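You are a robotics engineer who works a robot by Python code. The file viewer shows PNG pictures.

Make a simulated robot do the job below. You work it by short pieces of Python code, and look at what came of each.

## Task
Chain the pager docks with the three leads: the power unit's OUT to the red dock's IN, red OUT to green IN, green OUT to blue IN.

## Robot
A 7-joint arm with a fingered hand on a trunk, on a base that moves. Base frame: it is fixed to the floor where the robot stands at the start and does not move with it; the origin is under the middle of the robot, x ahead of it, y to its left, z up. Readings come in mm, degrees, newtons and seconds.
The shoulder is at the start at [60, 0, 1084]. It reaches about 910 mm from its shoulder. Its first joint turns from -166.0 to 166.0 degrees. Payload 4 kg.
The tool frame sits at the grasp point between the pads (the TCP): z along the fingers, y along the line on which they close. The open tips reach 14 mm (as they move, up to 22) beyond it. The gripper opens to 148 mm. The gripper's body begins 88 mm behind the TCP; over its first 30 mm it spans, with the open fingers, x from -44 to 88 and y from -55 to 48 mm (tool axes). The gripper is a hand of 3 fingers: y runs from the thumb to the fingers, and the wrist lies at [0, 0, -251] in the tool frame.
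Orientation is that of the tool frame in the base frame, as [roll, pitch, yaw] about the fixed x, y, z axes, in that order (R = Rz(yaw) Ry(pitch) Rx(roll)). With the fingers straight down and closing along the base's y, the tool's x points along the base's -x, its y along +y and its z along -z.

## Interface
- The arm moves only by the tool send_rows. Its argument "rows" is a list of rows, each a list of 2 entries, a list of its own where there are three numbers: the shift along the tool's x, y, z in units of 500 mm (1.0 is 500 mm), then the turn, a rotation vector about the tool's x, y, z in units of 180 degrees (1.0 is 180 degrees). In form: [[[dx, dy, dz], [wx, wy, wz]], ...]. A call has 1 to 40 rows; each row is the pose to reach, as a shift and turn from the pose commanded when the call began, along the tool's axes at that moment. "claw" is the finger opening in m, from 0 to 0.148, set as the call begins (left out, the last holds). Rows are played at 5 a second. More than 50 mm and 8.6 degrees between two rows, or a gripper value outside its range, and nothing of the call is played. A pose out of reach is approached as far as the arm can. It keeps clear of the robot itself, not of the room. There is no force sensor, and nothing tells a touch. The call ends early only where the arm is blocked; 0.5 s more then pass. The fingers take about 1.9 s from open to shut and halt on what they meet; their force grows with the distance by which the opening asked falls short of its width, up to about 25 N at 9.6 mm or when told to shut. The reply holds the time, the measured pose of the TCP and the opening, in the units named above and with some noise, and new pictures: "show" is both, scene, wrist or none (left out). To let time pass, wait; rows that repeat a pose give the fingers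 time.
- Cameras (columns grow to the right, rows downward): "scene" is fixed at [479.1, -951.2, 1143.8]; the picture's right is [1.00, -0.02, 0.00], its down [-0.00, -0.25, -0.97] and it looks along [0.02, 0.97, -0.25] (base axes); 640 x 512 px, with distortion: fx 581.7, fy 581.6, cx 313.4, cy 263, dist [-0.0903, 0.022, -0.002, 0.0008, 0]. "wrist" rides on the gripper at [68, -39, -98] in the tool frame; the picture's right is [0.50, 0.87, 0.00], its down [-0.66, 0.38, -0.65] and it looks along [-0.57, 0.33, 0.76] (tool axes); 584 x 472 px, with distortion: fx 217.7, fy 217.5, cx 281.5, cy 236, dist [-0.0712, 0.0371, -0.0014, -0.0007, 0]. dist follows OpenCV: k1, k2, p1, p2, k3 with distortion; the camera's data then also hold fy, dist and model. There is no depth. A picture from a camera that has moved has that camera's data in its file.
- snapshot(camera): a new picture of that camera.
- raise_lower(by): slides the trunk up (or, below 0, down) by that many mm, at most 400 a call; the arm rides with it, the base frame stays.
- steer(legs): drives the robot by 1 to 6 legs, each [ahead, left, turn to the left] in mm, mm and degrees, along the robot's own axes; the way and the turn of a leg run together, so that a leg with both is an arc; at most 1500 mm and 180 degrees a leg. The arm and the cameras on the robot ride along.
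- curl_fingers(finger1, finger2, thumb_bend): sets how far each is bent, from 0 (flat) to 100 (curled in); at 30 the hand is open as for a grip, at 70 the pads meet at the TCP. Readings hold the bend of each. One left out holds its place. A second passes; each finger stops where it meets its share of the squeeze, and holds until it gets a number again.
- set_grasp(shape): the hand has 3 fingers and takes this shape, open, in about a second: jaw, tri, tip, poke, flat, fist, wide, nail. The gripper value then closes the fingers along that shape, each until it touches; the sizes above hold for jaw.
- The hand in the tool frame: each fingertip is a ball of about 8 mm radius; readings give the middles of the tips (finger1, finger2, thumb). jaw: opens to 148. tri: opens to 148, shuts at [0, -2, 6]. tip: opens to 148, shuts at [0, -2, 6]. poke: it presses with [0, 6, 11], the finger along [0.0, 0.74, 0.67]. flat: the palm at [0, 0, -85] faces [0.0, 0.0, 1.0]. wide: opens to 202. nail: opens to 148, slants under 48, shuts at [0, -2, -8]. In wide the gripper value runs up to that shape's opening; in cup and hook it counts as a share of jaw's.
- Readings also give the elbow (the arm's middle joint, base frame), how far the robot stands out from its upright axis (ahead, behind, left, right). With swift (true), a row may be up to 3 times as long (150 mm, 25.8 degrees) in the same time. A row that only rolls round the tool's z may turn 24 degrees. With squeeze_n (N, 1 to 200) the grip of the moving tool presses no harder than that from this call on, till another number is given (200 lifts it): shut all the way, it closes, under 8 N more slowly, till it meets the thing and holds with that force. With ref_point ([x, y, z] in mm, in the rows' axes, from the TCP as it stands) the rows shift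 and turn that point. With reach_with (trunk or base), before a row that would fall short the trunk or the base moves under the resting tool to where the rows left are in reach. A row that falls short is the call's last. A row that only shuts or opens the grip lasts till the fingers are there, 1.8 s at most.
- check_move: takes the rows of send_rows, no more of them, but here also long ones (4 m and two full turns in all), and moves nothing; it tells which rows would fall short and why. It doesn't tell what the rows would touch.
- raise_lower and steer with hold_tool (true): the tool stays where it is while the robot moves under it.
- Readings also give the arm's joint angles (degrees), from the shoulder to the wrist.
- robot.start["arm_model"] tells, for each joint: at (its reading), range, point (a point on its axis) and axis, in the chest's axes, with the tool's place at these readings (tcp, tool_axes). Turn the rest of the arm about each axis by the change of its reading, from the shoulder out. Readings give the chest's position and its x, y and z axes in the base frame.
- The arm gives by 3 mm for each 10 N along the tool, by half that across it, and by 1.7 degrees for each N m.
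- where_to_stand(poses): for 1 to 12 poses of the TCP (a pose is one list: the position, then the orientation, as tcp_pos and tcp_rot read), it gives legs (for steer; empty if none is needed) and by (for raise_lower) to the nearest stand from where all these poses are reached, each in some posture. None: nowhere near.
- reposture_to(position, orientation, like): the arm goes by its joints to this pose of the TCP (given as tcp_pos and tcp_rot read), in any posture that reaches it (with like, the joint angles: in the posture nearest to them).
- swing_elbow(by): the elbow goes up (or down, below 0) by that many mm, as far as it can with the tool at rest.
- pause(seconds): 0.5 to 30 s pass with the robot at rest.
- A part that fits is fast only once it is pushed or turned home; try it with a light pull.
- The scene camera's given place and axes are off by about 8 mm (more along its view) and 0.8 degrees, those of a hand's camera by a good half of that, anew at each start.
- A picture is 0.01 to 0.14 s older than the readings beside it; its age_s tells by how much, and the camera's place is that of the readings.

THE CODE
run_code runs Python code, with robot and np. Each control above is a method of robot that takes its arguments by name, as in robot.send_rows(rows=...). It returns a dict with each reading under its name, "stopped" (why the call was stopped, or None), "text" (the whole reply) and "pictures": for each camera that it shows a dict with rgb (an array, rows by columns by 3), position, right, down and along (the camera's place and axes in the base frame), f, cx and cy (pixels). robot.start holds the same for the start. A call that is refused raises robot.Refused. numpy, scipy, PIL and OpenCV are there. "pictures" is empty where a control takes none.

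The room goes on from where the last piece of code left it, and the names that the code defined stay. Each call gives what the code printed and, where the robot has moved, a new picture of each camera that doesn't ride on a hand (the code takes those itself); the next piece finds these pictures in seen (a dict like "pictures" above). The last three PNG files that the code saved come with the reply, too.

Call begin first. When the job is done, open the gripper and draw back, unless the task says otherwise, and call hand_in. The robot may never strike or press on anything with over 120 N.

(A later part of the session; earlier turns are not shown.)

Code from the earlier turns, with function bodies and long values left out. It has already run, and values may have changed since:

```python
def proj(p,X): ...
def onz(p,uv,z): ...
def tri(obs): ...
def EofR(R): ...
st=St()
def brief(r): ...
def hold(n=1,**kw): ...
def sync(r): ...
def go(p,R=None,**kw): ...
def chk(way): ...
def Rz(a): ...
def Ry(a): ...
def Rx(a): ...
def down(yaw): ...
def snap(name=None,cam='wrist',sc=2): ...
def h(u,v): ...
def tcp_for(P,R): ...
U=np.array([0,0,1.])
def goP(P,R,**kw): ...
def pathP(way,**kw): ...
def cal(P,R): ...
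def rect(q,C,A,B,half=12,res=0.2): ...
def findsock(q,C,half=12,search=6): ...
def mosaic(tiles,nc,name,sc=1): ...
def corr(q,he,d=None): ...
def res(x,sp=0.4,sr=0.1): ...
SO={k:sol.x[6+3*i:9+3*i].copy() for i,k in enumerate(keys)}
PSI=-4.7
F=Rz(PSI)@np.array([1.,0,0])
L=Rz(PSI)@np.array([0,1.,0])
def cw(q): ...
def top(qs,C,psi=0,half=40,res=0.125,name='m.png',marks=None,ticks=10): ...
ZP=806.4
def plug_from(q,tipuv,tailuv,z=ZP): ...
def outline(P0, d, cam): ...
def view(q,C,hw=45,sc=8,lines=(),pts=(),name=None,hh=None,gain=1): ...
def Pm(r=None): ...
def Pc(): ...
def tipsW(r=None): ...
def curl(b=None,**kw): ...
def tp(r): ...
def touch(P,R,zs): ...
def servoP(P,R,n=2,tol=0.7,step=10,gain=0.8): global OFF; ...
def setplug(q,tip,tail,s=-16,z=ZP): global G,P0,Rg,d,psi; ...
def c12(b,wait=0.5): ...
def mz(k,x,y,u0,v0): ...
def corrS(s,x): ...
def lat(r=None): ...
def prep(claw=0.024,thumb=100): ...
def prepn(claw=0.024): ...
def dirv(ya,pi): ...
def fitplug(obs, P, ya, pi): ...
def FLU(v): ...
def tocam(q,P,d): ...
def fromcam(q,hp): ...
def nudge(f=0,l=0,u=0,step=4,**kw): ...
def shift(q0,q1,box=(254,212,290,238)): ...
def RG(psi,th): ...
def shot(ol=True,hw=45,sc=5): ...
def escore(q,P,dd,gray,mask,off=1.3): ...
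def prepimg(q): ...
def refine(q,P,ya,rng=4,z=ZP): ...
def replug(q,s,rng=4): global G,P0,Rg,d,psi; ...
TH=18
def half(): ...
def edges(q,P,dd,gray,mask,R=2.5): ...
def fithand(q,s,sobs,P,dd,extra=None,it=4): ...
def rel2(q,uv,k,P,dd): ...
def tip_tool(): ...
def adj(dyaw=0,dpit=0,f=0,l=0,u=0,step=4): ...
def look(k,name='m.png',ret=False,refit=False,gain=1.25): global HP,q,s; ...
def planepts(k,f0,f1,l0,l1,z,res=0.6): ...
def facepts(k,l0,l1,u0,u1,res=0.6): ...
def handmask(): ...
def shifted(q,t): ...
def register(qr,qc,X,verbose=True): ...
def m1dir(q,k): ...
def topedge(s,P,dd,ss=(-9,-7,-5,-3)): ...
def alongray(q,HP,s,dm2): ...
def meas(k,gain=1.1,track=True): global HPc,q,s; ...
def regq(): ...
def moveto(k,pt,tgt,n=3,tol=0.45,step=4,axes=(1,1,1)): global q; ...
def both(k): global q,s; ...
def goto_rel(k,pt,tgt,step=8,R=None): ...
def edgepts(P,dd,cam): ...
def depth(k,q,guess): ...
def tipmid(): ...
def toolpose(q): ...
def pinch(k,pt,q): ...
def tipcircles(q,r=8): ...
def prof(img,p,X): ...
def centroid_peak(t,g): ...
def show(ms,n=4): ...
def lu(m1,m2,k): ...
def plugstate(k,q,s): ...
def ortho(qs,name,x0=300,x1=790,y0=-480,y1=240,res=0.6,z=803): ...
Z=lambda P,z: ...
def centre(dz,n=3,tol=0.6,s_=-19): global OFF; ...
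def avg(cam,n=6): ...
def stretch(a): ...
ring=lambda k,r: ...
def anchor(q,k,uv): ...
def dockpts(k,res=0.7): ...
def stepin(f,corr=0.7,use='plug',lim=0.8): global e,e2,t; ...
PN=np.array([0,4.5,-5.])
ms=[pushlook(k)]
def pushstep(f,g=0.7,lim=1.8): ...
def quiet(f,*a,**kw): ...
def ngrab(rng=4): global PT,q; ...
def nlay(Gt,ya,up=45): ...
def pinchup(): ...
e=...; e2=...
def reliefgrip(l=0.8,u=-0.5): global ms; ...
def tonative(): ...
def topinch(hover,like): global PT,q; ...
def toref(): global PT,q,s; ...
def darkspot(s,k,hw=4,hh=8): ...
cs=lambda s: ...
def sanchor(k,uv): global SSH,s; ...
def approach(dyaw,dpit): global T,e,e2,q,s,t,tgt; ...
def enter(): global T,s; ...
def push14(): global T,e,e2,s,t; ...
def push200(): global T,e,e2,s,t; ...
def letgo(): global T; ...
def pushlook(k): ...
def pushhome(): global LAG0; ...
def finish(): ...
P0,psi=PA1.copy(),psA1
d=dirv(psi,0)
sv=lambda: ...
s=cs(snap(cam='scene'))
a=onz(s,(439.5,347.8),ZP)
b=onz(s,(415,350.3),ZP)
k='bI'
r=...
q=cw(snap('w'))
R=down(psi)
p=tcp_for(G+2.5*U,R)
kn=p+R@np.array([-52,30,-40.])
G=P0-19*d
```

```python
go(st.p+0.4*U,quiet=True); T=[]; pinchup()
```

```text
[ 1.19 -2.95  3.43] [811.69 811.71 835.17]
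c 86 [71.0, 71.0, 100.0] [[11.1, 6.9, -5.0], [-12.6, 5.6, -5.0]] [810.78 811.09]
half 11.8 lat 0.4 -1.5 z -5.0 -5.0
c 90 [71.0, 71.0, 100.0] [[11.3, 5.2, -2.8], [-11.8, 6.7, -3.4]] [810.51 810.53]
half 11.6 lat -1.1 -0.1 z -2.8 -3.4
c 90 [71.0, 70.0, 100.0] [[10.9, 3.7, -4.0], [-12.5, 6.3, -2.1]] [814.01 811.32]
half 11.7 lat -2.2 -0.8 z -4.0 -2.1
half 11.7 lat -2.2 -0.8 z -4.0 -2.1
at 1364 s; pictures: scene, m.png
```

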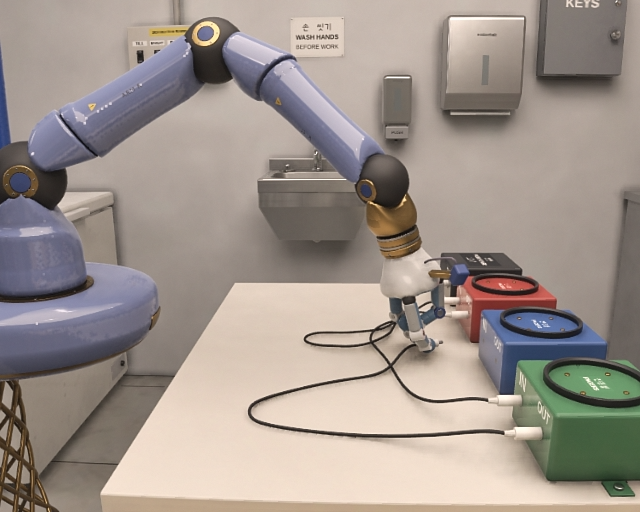

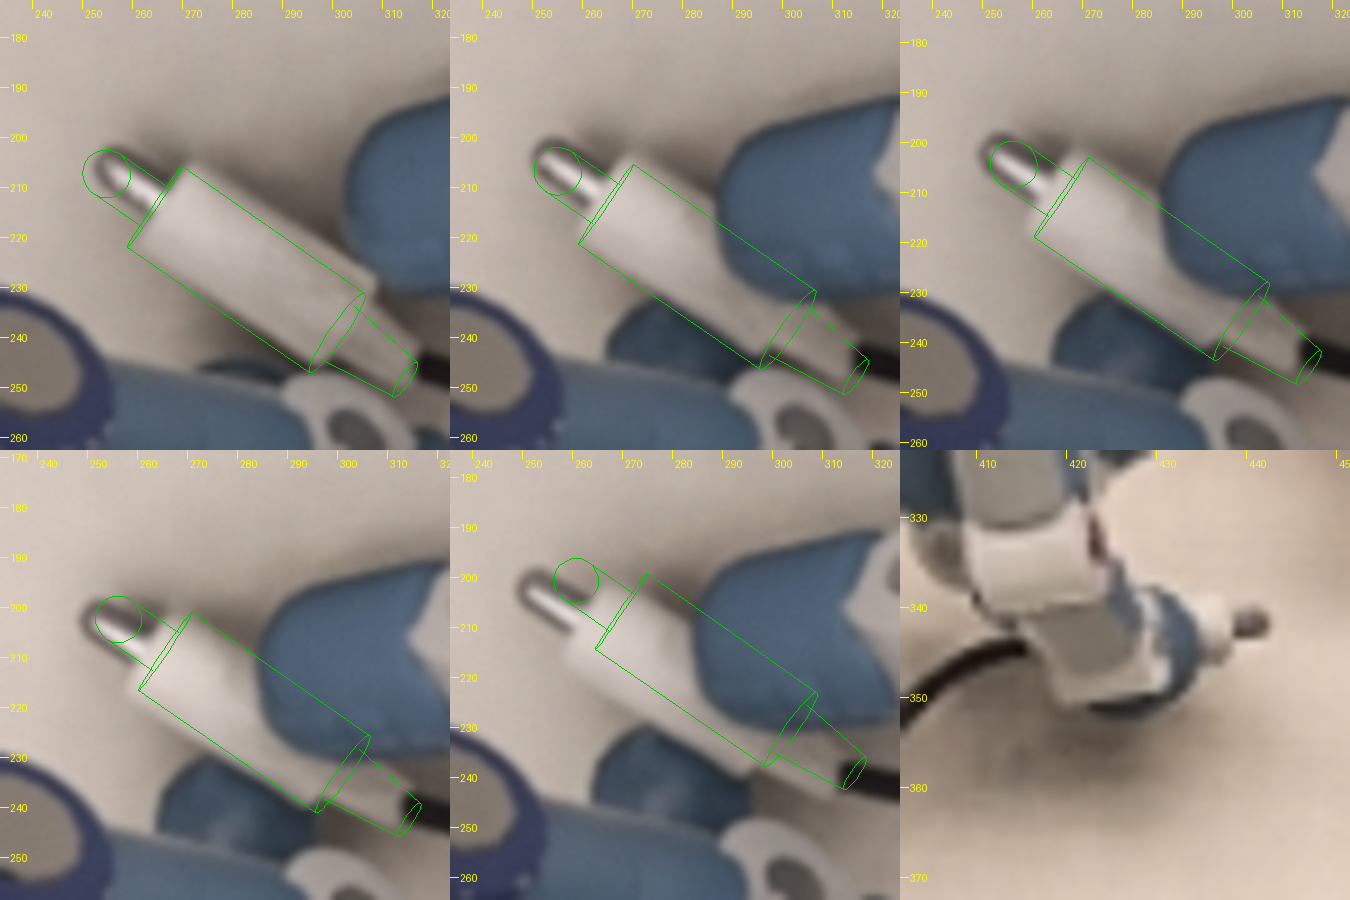

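```python
T=[]; PT=np.array([0,5.2,-2.])
z0=Pc()[2]
pathP([(Z(SO[k]-66*F+22*L,z0),RG(2,TH))],step=2.5,astep=1.5,quiet=True); print(lat()); shot(False)
pathP([(Z(SO[k]-60*F,z0+1),RG(PSI,TH))],step=2.5,astep=1.5,quiet=True); print(lat()); shot(False)
s=cs(snap(cam='scene')); T.append(view(s,Pm()+10*F,45,5))
mosaic(T,3,'m.png')
```

```text
half 11.7 lat -2.2 -0.8 z -4.0 -2.1
half 11.7 lat -2.2 -0.8 z -4.0 -2.1
at 1369 s; pictures: scene, m.png
```

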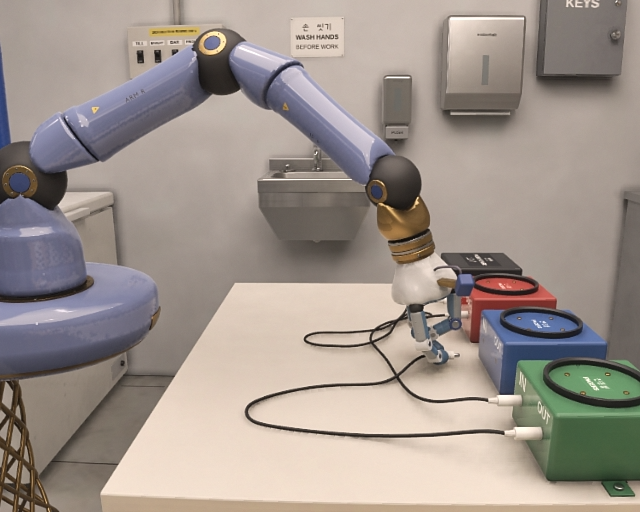

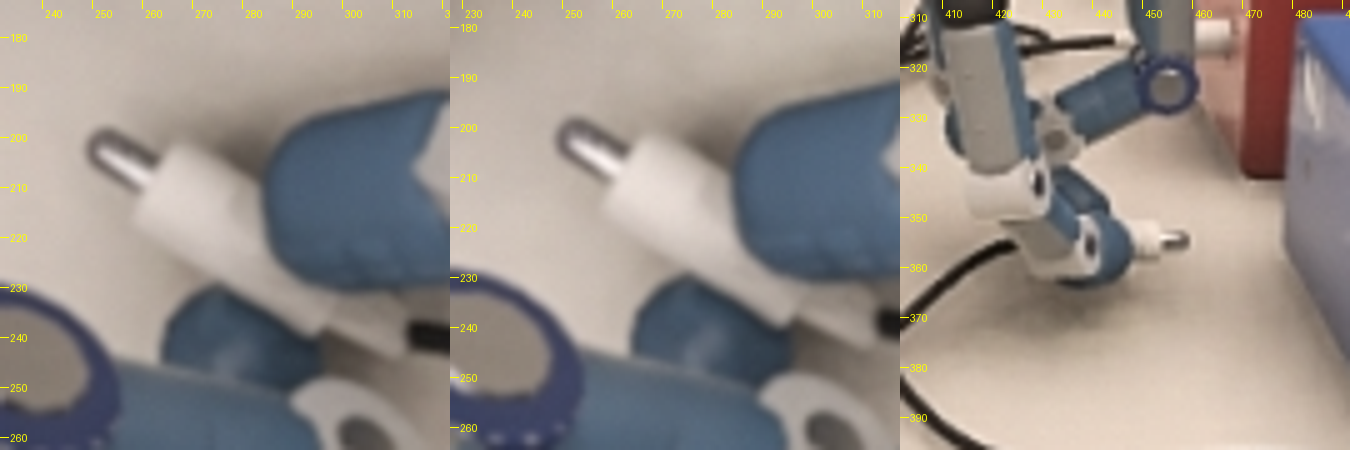

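```python
toref()
for kk in ('bI','bO'): print(kk,darkspot(s,kk,3,6),proj(s,SO[kk]))
mosaic([view(s,SO[kk],9,30,[ring(kk,4.5)],pts=[SO[kk]],gain=1.4) for kk in('bI','bO')]+[view(q,SO[k],9,30,[ring(k,4.5)],pts=[SO[k]],gain=1.4)],3,'m2.png')
```

```text
at [681.8, -198.4, 839.9] [-162.0, 0.2, -94.6] err [ 0.97 -0.07 -1.13] 0.22 gap 33.4 J [-12.9, 54.9, -39.6, 82.2, 52.4, 42.2, 139.6]
half 11.7 lat -2.2 -0.8 z -4.0 -2.1
[213.72 172.58] 16.093826 [211.6  172.19] [483.21 339.97]
bI [481.3  338.61] [483.21 339.97]
bO [495.28 360.14] [495.69 359.93]
at 1372 s; pictures: scene, m.png, w.png, m2.png
```

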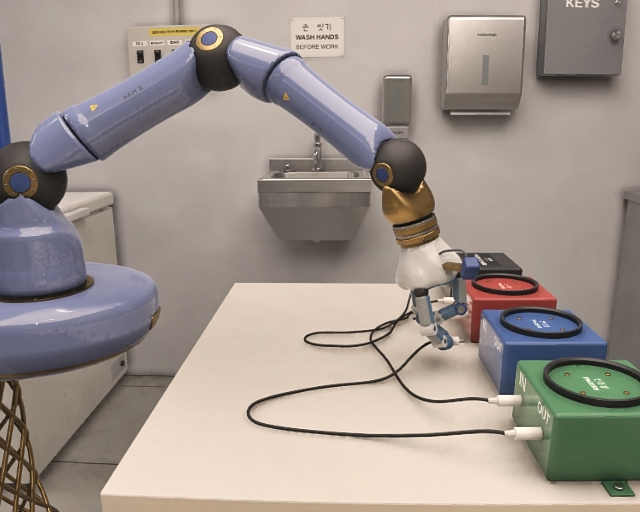

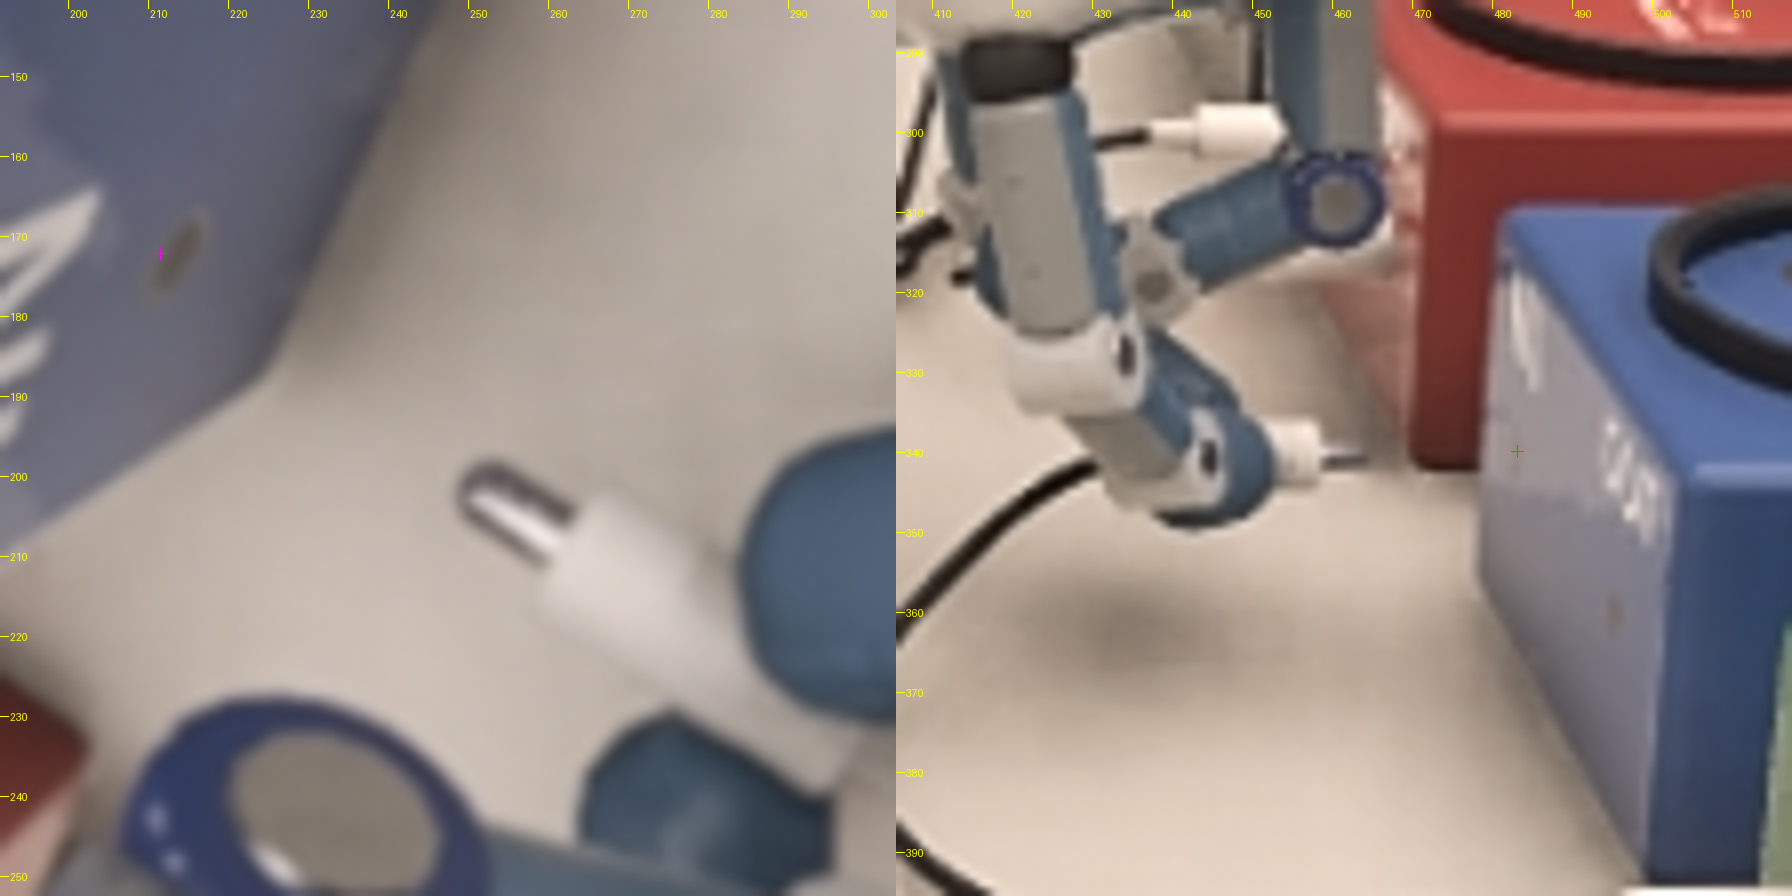

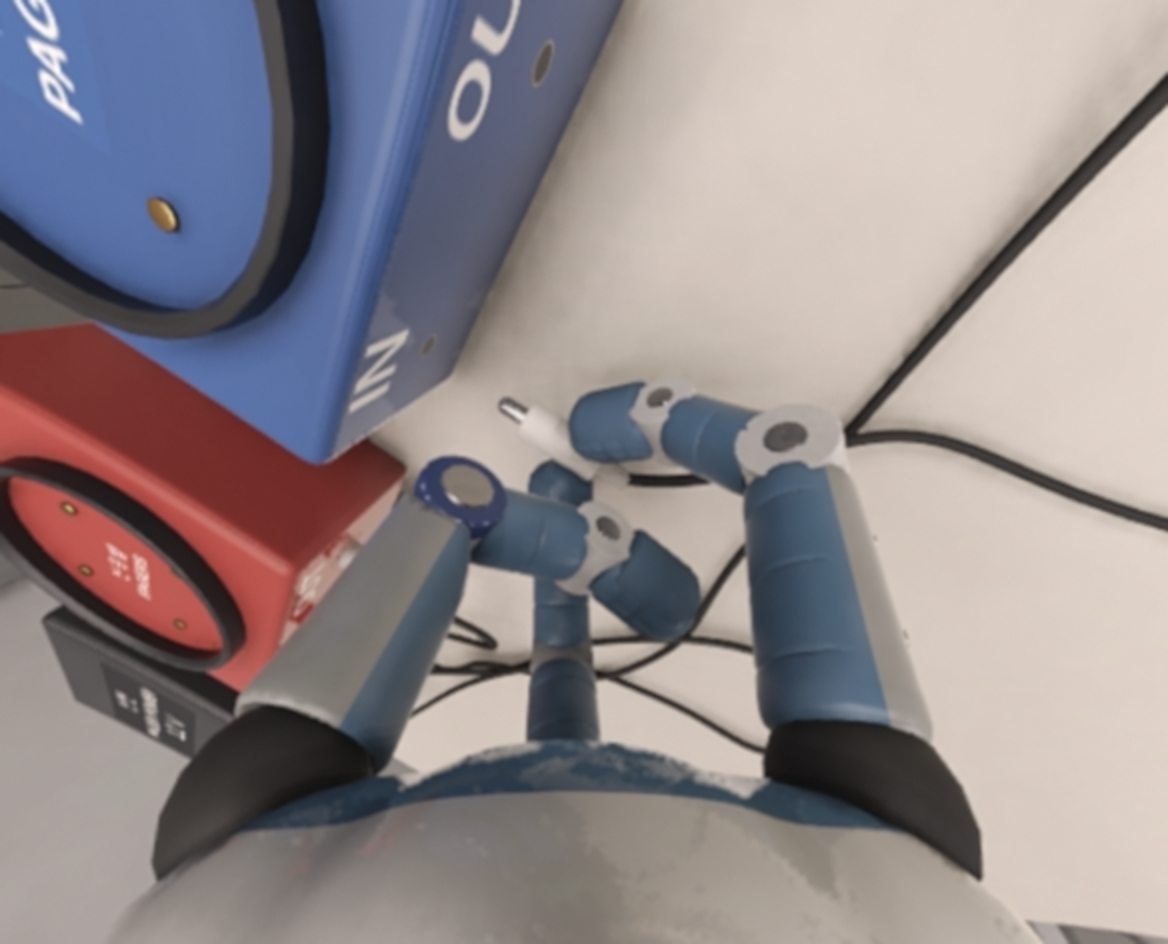

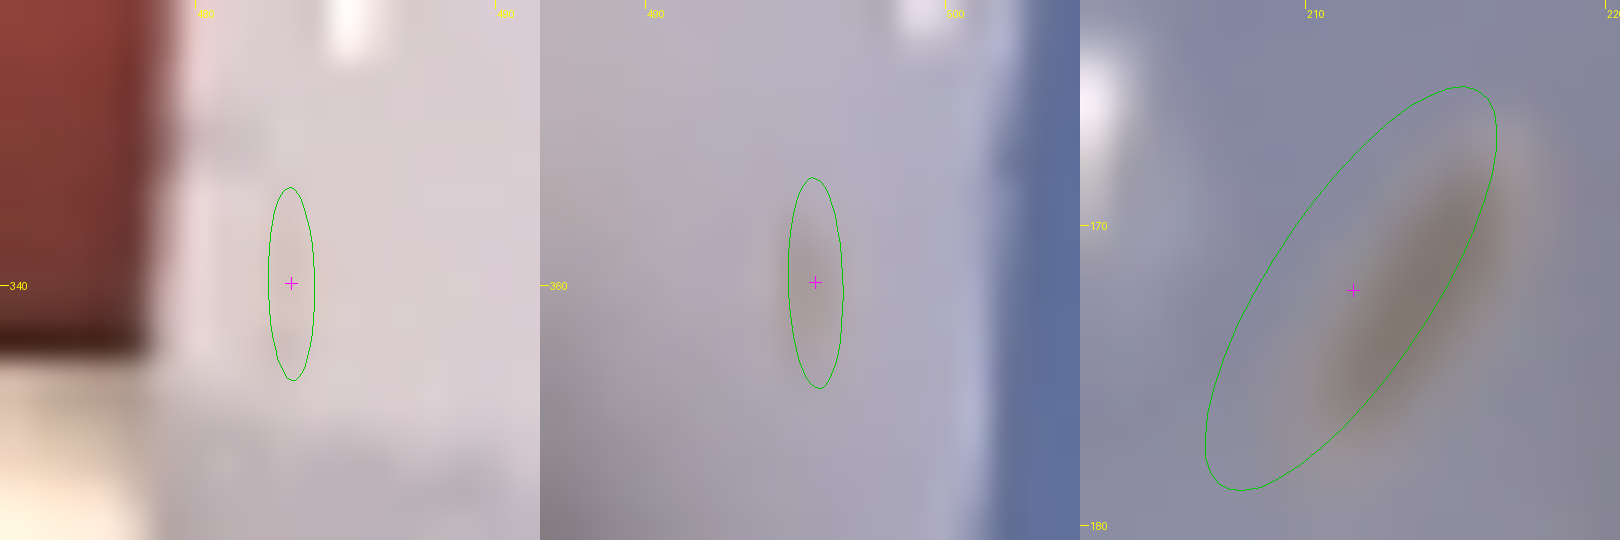

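```python
sanchor(k,(483.0,340.15))
qr=anchor(q,k,(213.7,172.55)); XP=dockpts(k)
P=tri([(qr,(262.3,208.5)),(s,(458.2,340.3))])[0]
sob=[(0,(458.2,340.3),(.5,.2)),(6.75,(462.3,340.4),(.7,.3)),(-38,(432,340.8),(4,1.0))]
Ph,dh=fithand(qr,s,sob,P,dirv(PSI+2,0),it=5)
HP=tocam(qr,Ph,dh); HPc=HP
print(FLU(Ph+9.5*dh-SO[k]),topedge(s,Ph,dh))
mosaic([view(qr,Ph-5*dh,40,10,outline(Ph,dh,qr['position'])),view(s,Ph-14*dh,25,16,outline(Ph,dh,s['position']))],2,'m.png')
```

```text
scene shift [0.29 0.03 0.27]
anchor shift [1.   0.27 0.55]
fit [ 695.33 -196.45  836.61] yaw-PSI 0.4 pitch -1.7 n=20 rms 0.41 tipsmid-face [-18.91  -2.45   4.65]
[-25.14   3.13  -2.  ] [0.91 0.08 0.25 0.3 ]
at 1372 s; pictures: m.png
```

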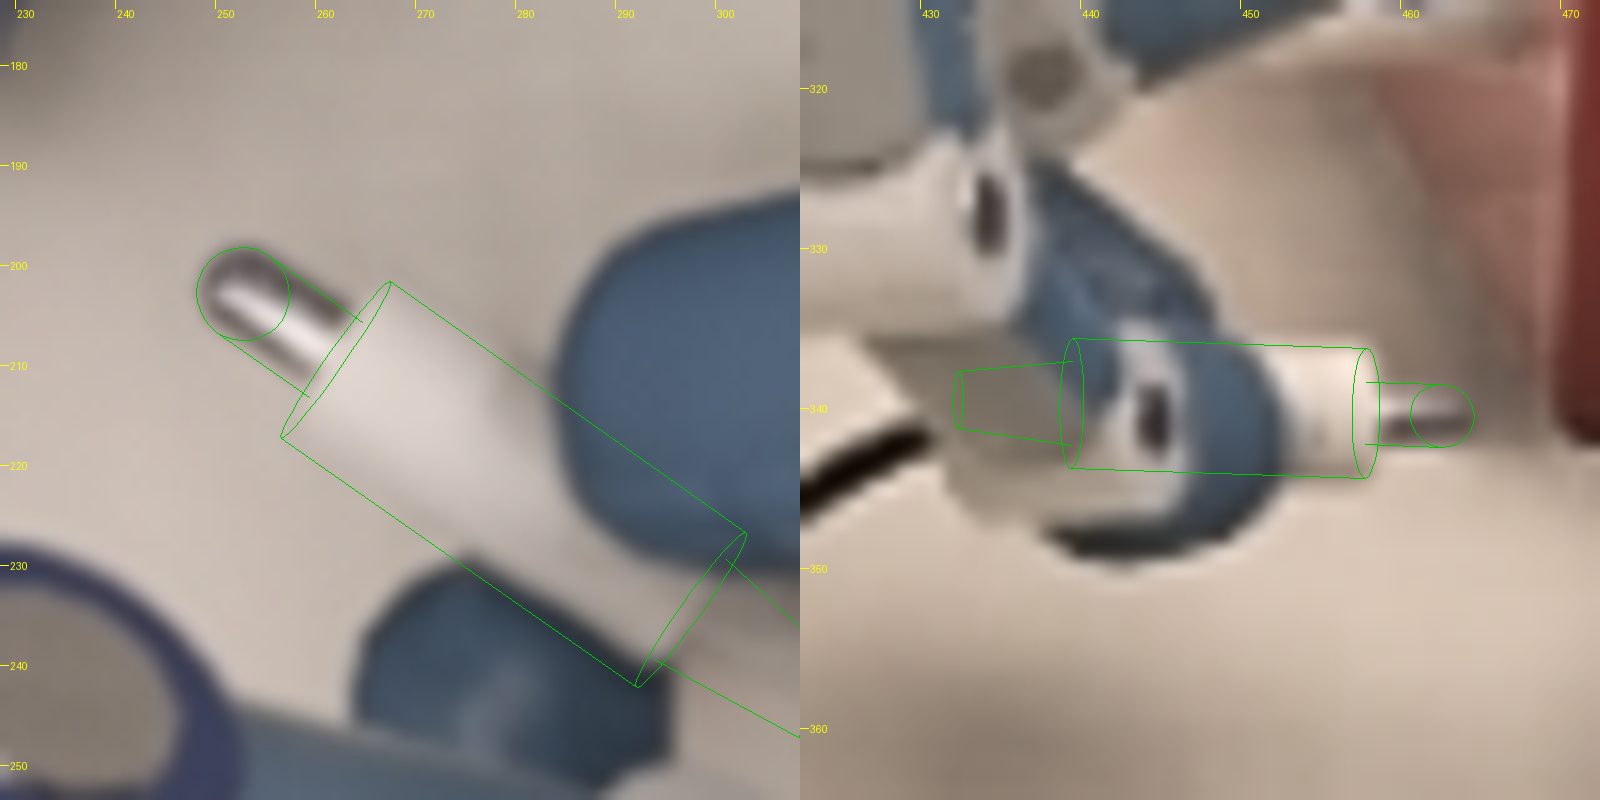

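```python
approach(-2.8,0.5)
```

```text
hand [-11.58  -0.57   0.17] | plug tip [-11.48  -0.51   0.16] yaw 1.4 edge 1.1 half 11.7 lat -2.2 -0.8 z -4.0 -2.1
hand [-5.49 -0.35  0.88] | plug tip [-5.39 -0.39  0.75] yaw 1.1 edge 1.0 half 11.7 lat -2.2 -0.8 z -4.0 -2.1
at 1376 s; pictures: scene, m.png
```

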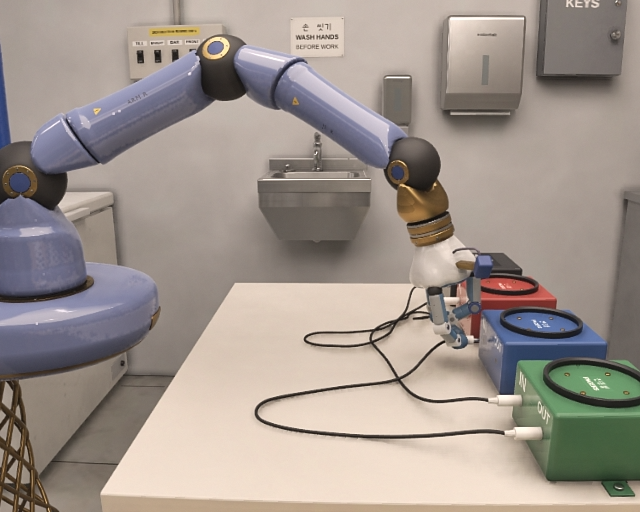

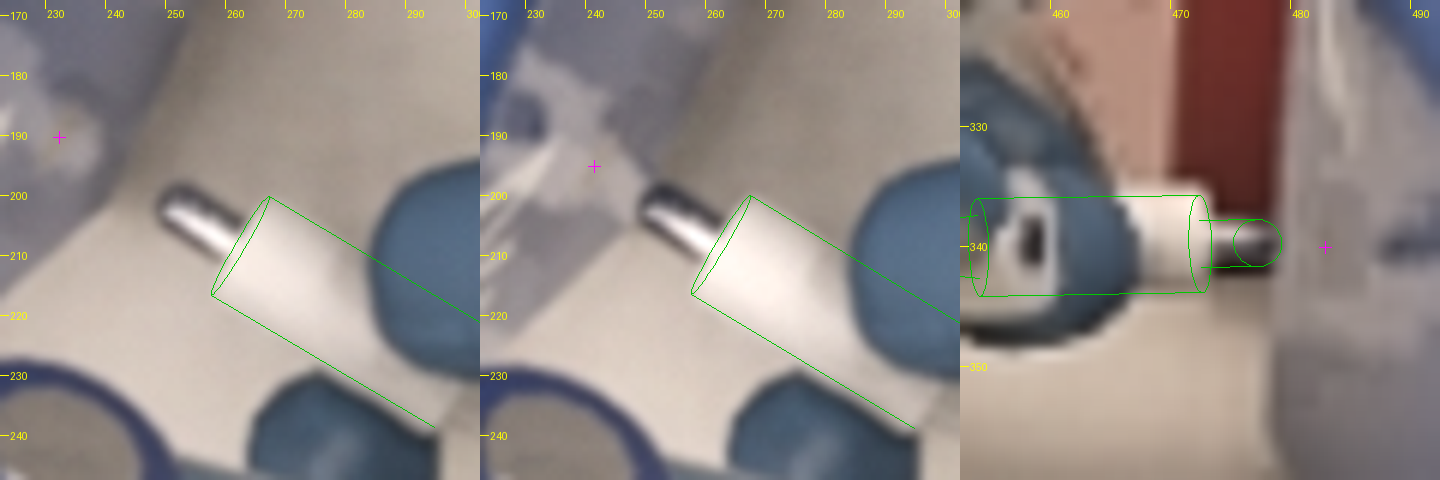

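```python
tgt=np.array([0.0,0.0]); enter()
```

```text
hand [-3.35 -0.21  0.61] | plug tip [-3.21 -0.39  0.35] yaw 0.4 edge 1.1 half 11.7 lat -2.2 -0.8 z -4.0 -2.1
hand [-1.58  0.15  0.25] | plug tip [-1.48  0.02 -0.04] yaw 0.7 edge 1.1 half 11.7 lat -2.2 -0.8 z -4.0 -2.1
hand [-0.21  0.39  0.36] | plug tip [-0.17  0.2   0.02] yaw 0.5 edge 1.2 half 11.7 lat -2.2 -0.8 z -4.0 -2.1
hand [0.83 0.5  0.11] | plug tip [ 0.75  0.13 -0.4 ] yaw -0.1 edge 1.3 half 11.7 lat -2.2 -0.8 z -4.0 -2.1
hand [1.58 0.64 1.04] | plug tip [ 1.07 -0.11  0.24] yaw -0.5 edge 1.1 half 11.8 lat -1.6 -0.8 z -3.3 -2.1
hand [ 2.44 -0.18  0.8 ] | plug tip [ 1.58 -0.4   0.29] yaw 0.5 edge 1.0 half 11.8 lat -1.6 -0.8 z -3.3 -2.1
at 1382 s; pictures: scene, m.png
```

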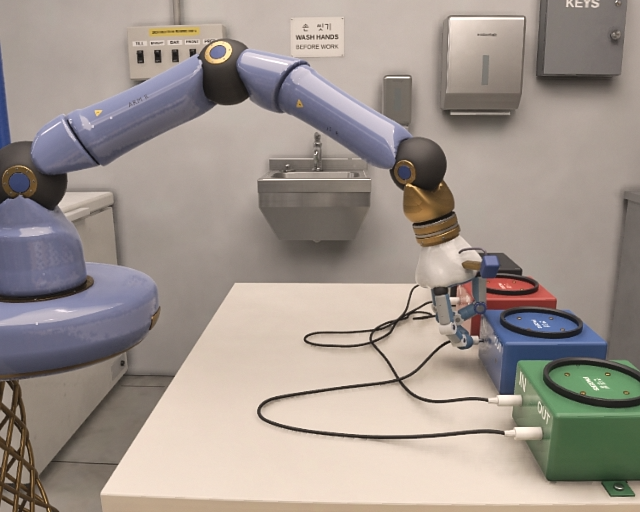

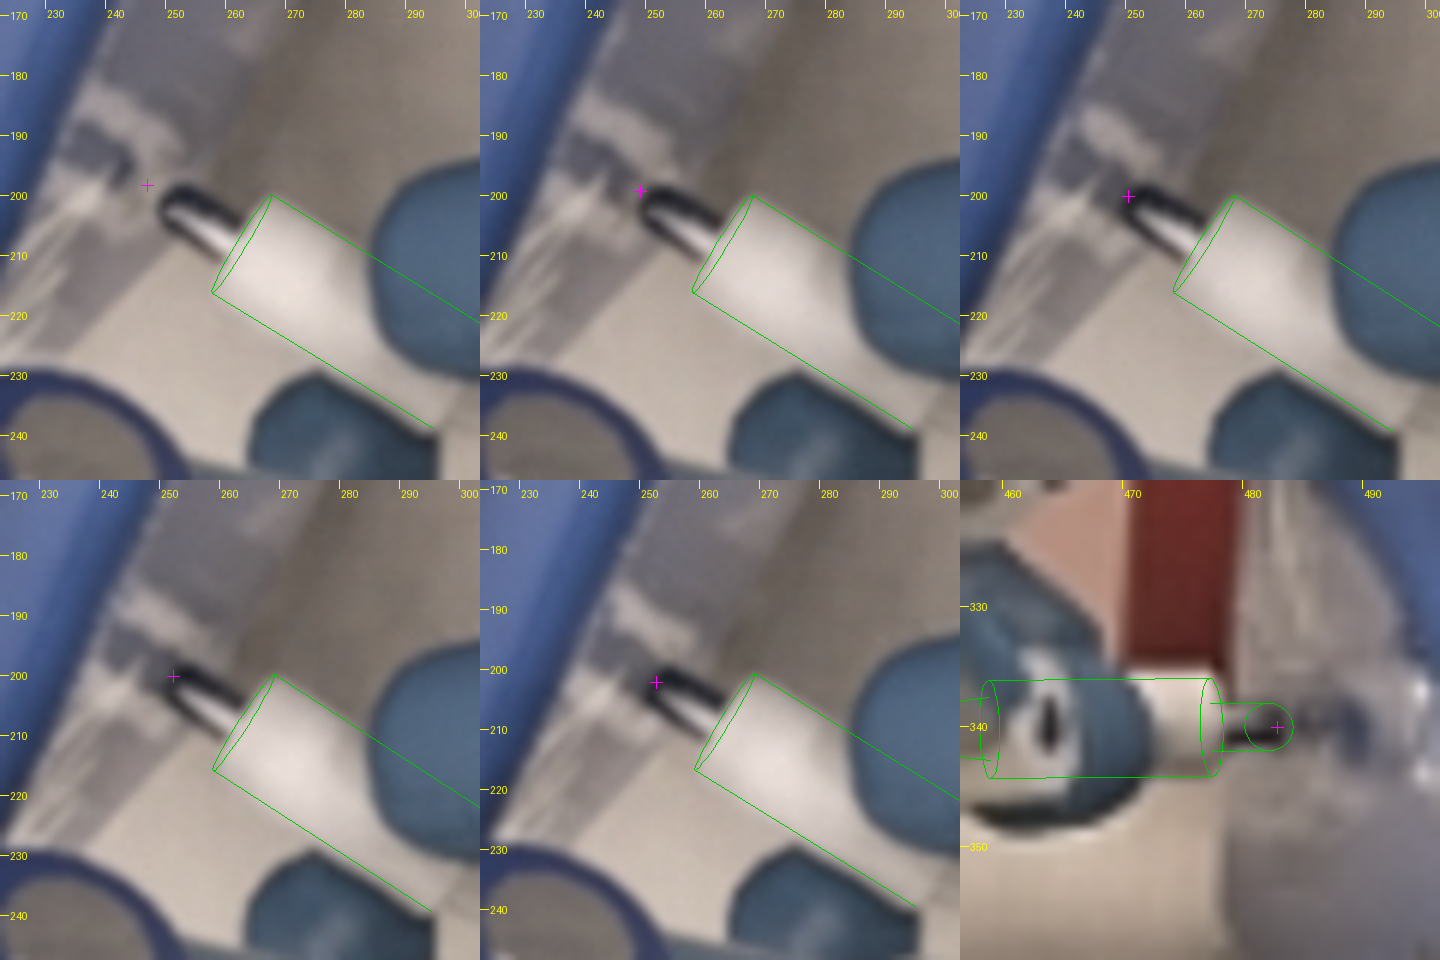

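```python
push14()
if e2[0]>2.8 and e[0]-e2[0]<2.5: push200()
```

```text
c 90 [71.0, 70.0, 100.0] [[9.8, 4.0, -2.1], [-11.8, 5.8, -1.1]] [842.41 840.92]
hand [ 2.34 -0.22  0.8 ] | plug tip [ 2.01 -0.03  0.54] yaw 1.9 edge 0.9 half 10.8 lat -1.4 -0.9 z -2.1 -1.1
hand [2.84 0.03 0.62] | plug tip [ 2.38 -0.04  0.19] yaw 1.4 edge 1.1 half 10.8 lat -1.4 -0.9 z -2.1 -1.1
hand [ 2.85 -0.12  0.57] | plug tip [ 2.18 -0.12  0.16] yaw 1.7 edge 1.2 half 10.8 lat -1.4 -0.9 z -2.1 -1.1
hand [ 3.62 -0.08  0.42] | plug tip [2.57 0.07 0.12] yaw 2.6 edge 1.3 half 10.9 lat -0.5 -0.9 z -2.7 -1.1
hand [4.37 0.19 0.24] | plug tip [ 2.92  0.18 -0.15] yaw 2.2 edge 1.5 half 10.9 lat -0.5 -0.9 z -2.7 -1.1
hand [5.53 0.6  0.83] | plug tip [ 3.47 -0.04  0.08] yaw 1.0 edge 1.1 half 10.9 lat -0.5 -0.9 z -2.7 -1.1
c 90 [71.0, 71.0, 100.0] [[10.6, 4.3, -0.5], [-10.8, 5.5, -0.5]] [842.   841.66]
hand [5.25 0.62 0.52] | plug tip [ 3.7  -0.02 -0.19] yaw 3.0 edge 0.7 half 10.7 lat -1.6 -0.6 z -0.5 -0.5
hand [5.26 0.61 0.53] | plug tip [ 3.68 -0.04 -0.19] yaw 3.0 edge 0.7 half 10.7 lat -1.6 -0.6 z -0.5 -0.5
hand [6.33 1.72 0.44] | plug tip [ 3.83  0.28 -0.76] yaw 1.3 edge 1.2 half 10.7 lat -1.8 -0.6 z -0.7 -0.5
hand [7.11 1.8  0.69] | plug tip [ 3.88  0.28 -0.58] yaw 1.7 edge 1.1 half 10.8 lat -1.3 -0.6 z -1.4 -0.5
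at 1394 s; pictures: scene, m.png
```

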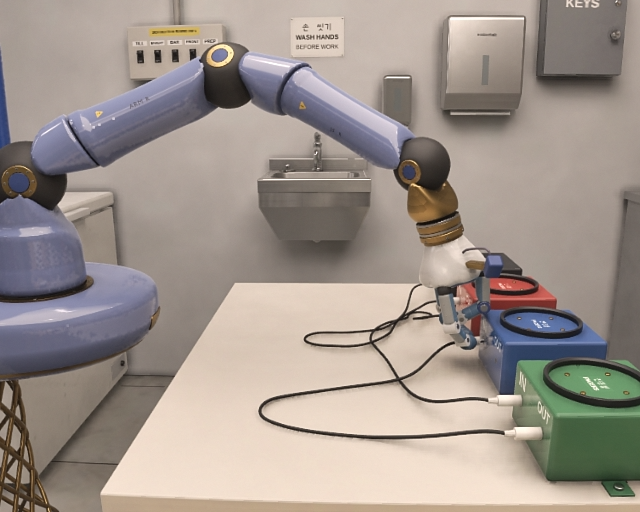

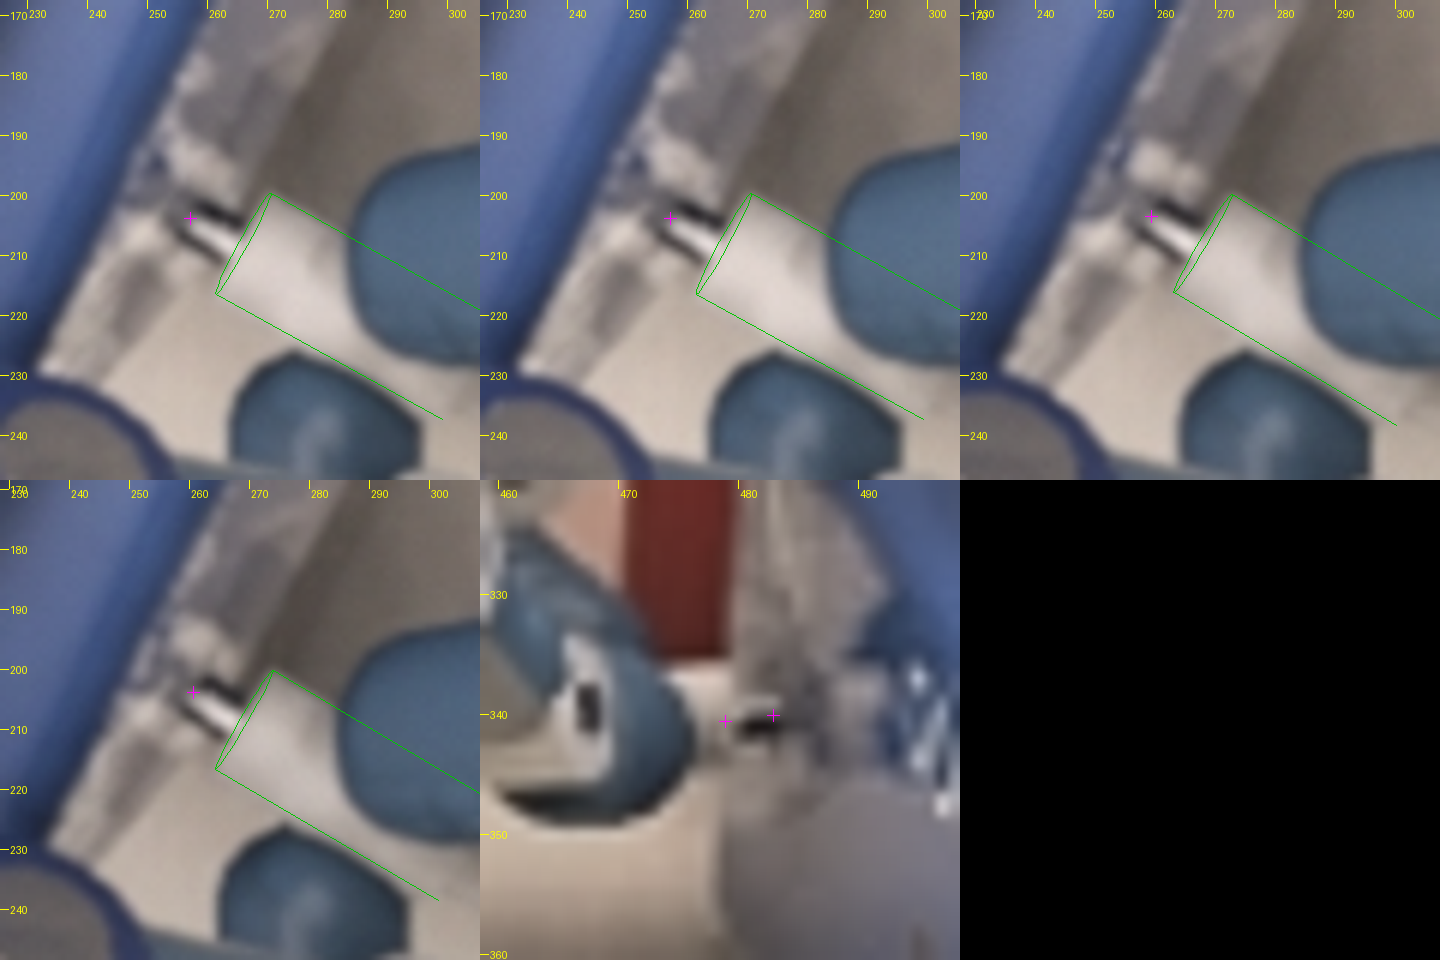

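```python
for i in range(2):
    nudge(0.9,0,0); hold(2); e,e2,t=meas(k)
    if e[0]>8.3: break
letgo()
```

```text
hand [7.9  2.08 0.87] | plug tip [ 3.89  0.56 -0.43] yaw 2.6 edge 1.4 half 10.6 lat -1.3 -0.0 z -1.4 0.4
hand [7.9  2.05 0.89] | plug tip [ 3.93  0.53 -0.41] yaw 2.4 edge 1.4 half 10.6 lat -1.3 -0.0 z -1.4 0.4
c 64 [64.0, 64.0, 100.0] [[16.8, 10.7, 6.8], [-17.0, 10.5, 5.3]] [831.91 833.52]
half 16.9 lat 0.9 0.6 z 6.8 5.3
[ 5.47  0.01  0.07 -0.5   0.75]
at 1401 s; pictures: scene, m.png
```

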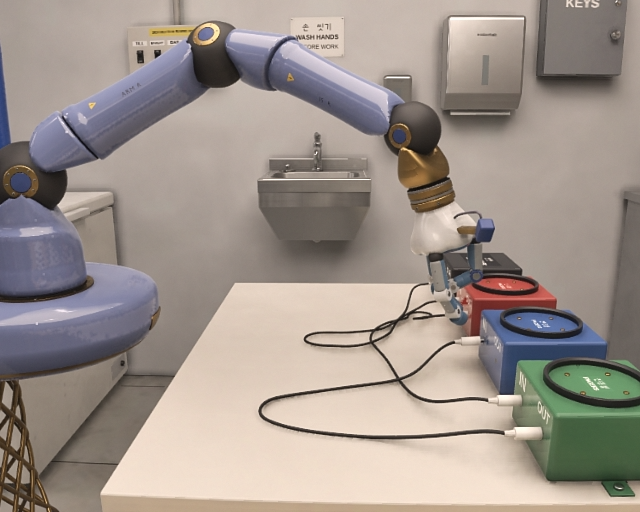

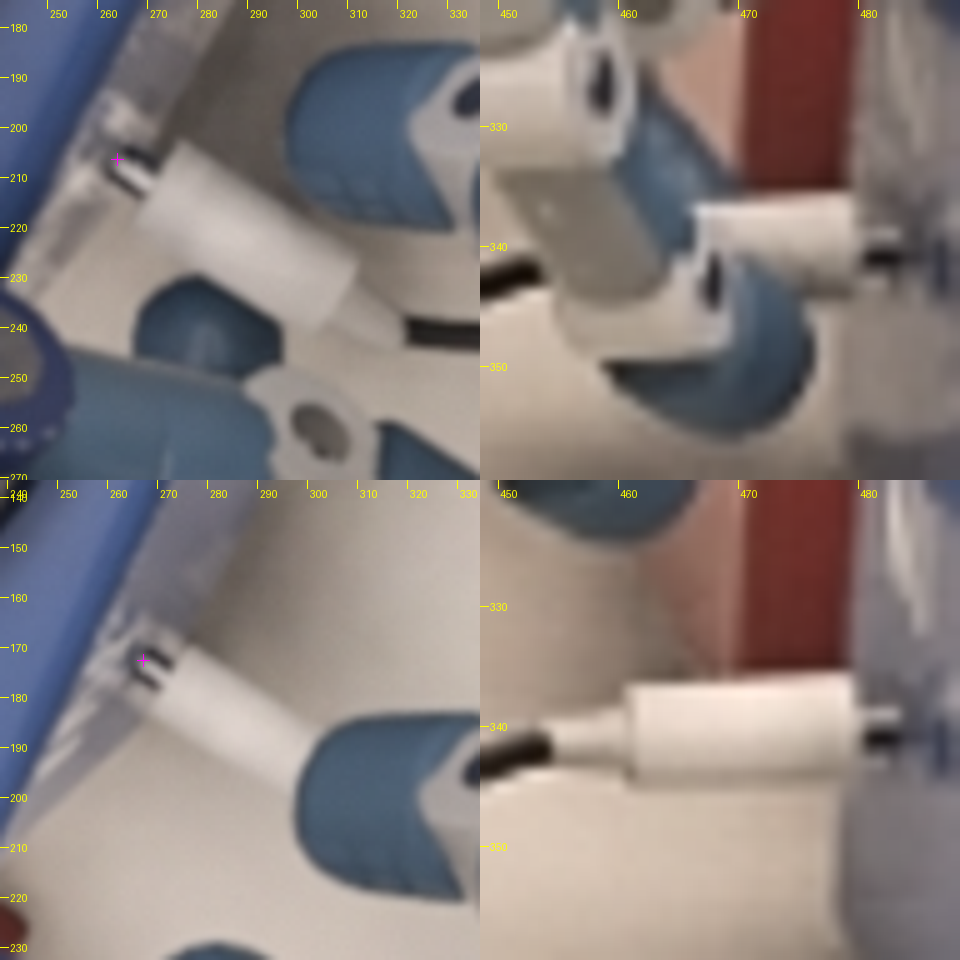

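```python
def reliefgrip(l=0.8,u=-0.5,f=-37.5):
    global ms
    nudge(-25,0,20,step=10); prepn(0.027)
    R=RG(PSI,20)
    goto_rel(k,PN,(f-.5,0,22),R=R); moveto(k,PN,(f,l,12),n=2)
    goto_rel(k,PN,FLU(st.p+st.R@PN-SO[k])+np.array([0,0,-12+u]),step=4); hold(1); moveto(k,PN,(f,l,u),n=3)
    ms=[pushlook(k)]
    hold(1,squeeze_n=7.9); c12(88,1.5); ms.append(pushlook(k))
    hold(1,squeeze_n=200); c12(88,0.8); ms.append(pushlook(k)); show(ms)
reliefgrip(l=1.3,u=0.2,f=-38.2)
```

```text
nail [68.0, 68.0, 56.0] [[19.2, 10.8, -8.9], [-18.0, 10.5, -7.6], [0.1, -22.3, -8.1]] gap 27.6
prep [68.0, 68.0, 100.0] [[19.2, 10.8, -8.9], [-18.0, 10.5, -7.6], [0.0, 28.2, -37.7]] gap 24.8
pinch at [-37.7    1.19  12.21]
pinch at [-38.57   1.67   0.55]
pinch [-45.45   1.05   1.53] lag 0.6 | gap 5.22 m1 front -0.5 rear -0.5 | m2 front 0.8 rear -0.5 half 18.6 lat -0.2 0.1 z -8.9 -7.6
c 88 [73.0, 74.0, 100.0] [[8.7, 5.5, -6.7], [-8.0, 4.7, -8.4]] [842.14 844.04]
pinch [-40.43   1.2    2.86] lag 1.0 | gap 4.97 m1 front -0.6 rear -0.8 | m2 front 0.9 rear 0.7 half 8.3 lat 0.4 0.1 z -6.7 -8.4
c 88 [73.0, 73.0, 100.0] [[8.1, 4.2, -4.4], [-7.6, 2.2, -4.4]] [840.12 840.82]
pinch [-38.91   1.34   0.58] lag 2.3 | gap 5.27 m1 front -0.7 rear -1.0 | m2 front 0.4 rear -0.6 half 7.8 lat -0.4 -1.9 z -4.4 -4.4
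at 1423 s; pictures: scene, m.png
```

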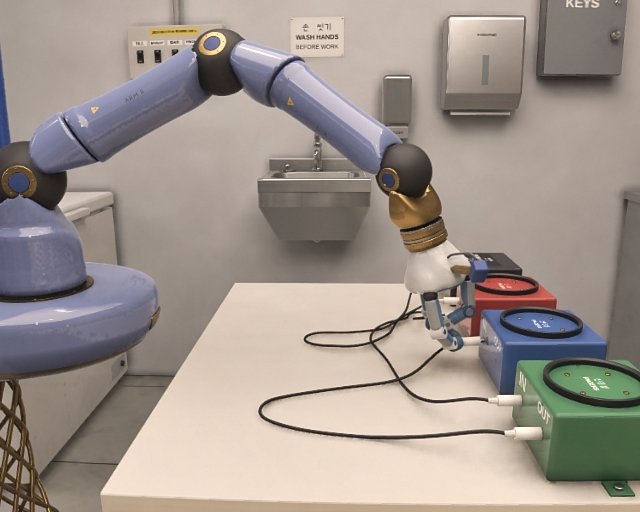

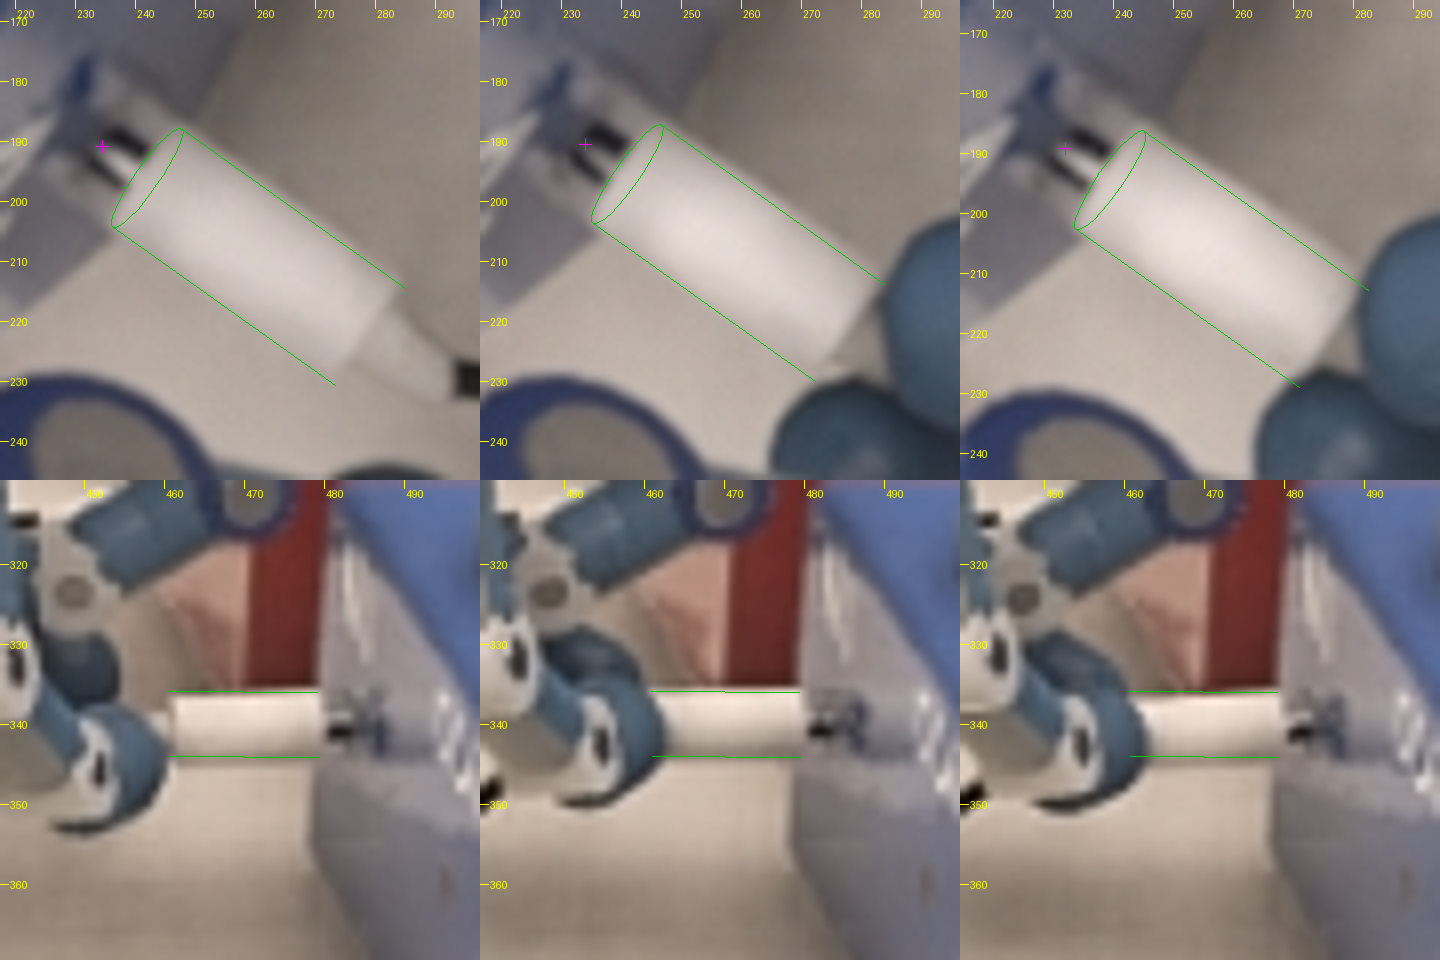

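```python
TM=np.array([-0.35,0.55]); pushhome()
```

```text
nudge 0 [-0.06  1.44]
pinch [-39.24   2.03   2.18] lag 2.1 | gap 5.01 m1 front -0.3 rear -0.4 | m2 front 0.8 rear 0.6 half 8.3 lat -0.4 -1.4 z -4.4 -4.7
  nudge 0.3 [ 0.08 -0.08]
pinch [-39.23   2.03   2.2 ] lag 2.4 | gap 5.02 m1 front -0.3 rear -0.3 | m2 front 0.8 rear 0.6 half 8.3 lat -0.4 -1.4 z -4.4 -4.7
  nudge 1.2 [ 0.02 -0.04]
pinch [-38.52   2.21   2.07] lag 2.9 | gap 5.07 m1 front -0.2 rear -0.3 | m2 front 0.8 rear 0.2 half 8.3 lat -0.4 -1.4 z -4.4 -4.7
  nudge 1.2 [-0.41  0.48]
pinch [-38.88   1.17   2.26] lag 3.4 | gap 4.69 m1 front -0.5 rear -0.8 | m2 front 0.8 rear 0.5 half 8.1 lat -0.0 0.3 z -4.8 -4.6
  nudge 1.2 [ 0.63 -0.18]
pinch [-38.1    1.35   2.22] lag 3.8 | gap 4.81 m1 front -0.5 rear -0.8 | m2 front 0.8 rear -0.4 half 8.1 lat -0.0 0.3 z -4.8 -4.6
  nudge 1.2 [-0.18  0.9 ]
pinch [-38.24   1.21   2.28] lag 3.8 | gap 4.45 m1 front -0.6 rear -0.8 | m2 front 0.8 rear -0.2 half 7.7 lat 1.4 1.5 z -5.3 -4.8
  nudge 1.2 [-0.01  0.76]
pinch [-37.18   1.27   1.75] lag 4.2 | gap 4.12 m1 front -0.5 rear -0.7 | m2 front 0.8 rear -0.2 half 8.1 lat 1.4 1.5 z -3.6 -4.0
  nudge 1.2 [-0.02  0.75]
pinch [-36.37   1.23   2.6 ] lag 4.4 | gap 3.93 m1 front -0.5 rear -0.9 | m2 front 0.8 rear 0.5 half 8.2 lat 1.4 1.6 z -3.6 -4.1
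  nudge 1.2 [ 0.75 -0.29]
pinch [-34.27   1.3    2.93] lag 3.7 | gap 1.01 m1 front -0.2 rear -0.6 | m2 front 0.8 rear 0.7 half 8.1 lat 0.7 1.5 z -4.9 -4.7
  nudge 1.2 [ 0.5  -0.33]
pinch [-33.13   1.01   3.32] lag 3.7 | gap 3.89 m1 front -0.5 rear -0.7 | m2 front 0.8 rear 0.6 half 8.1 lat 0.7 1.5 z -4.9 -4.7
at 1430 s; pictures: scene, m.png
```

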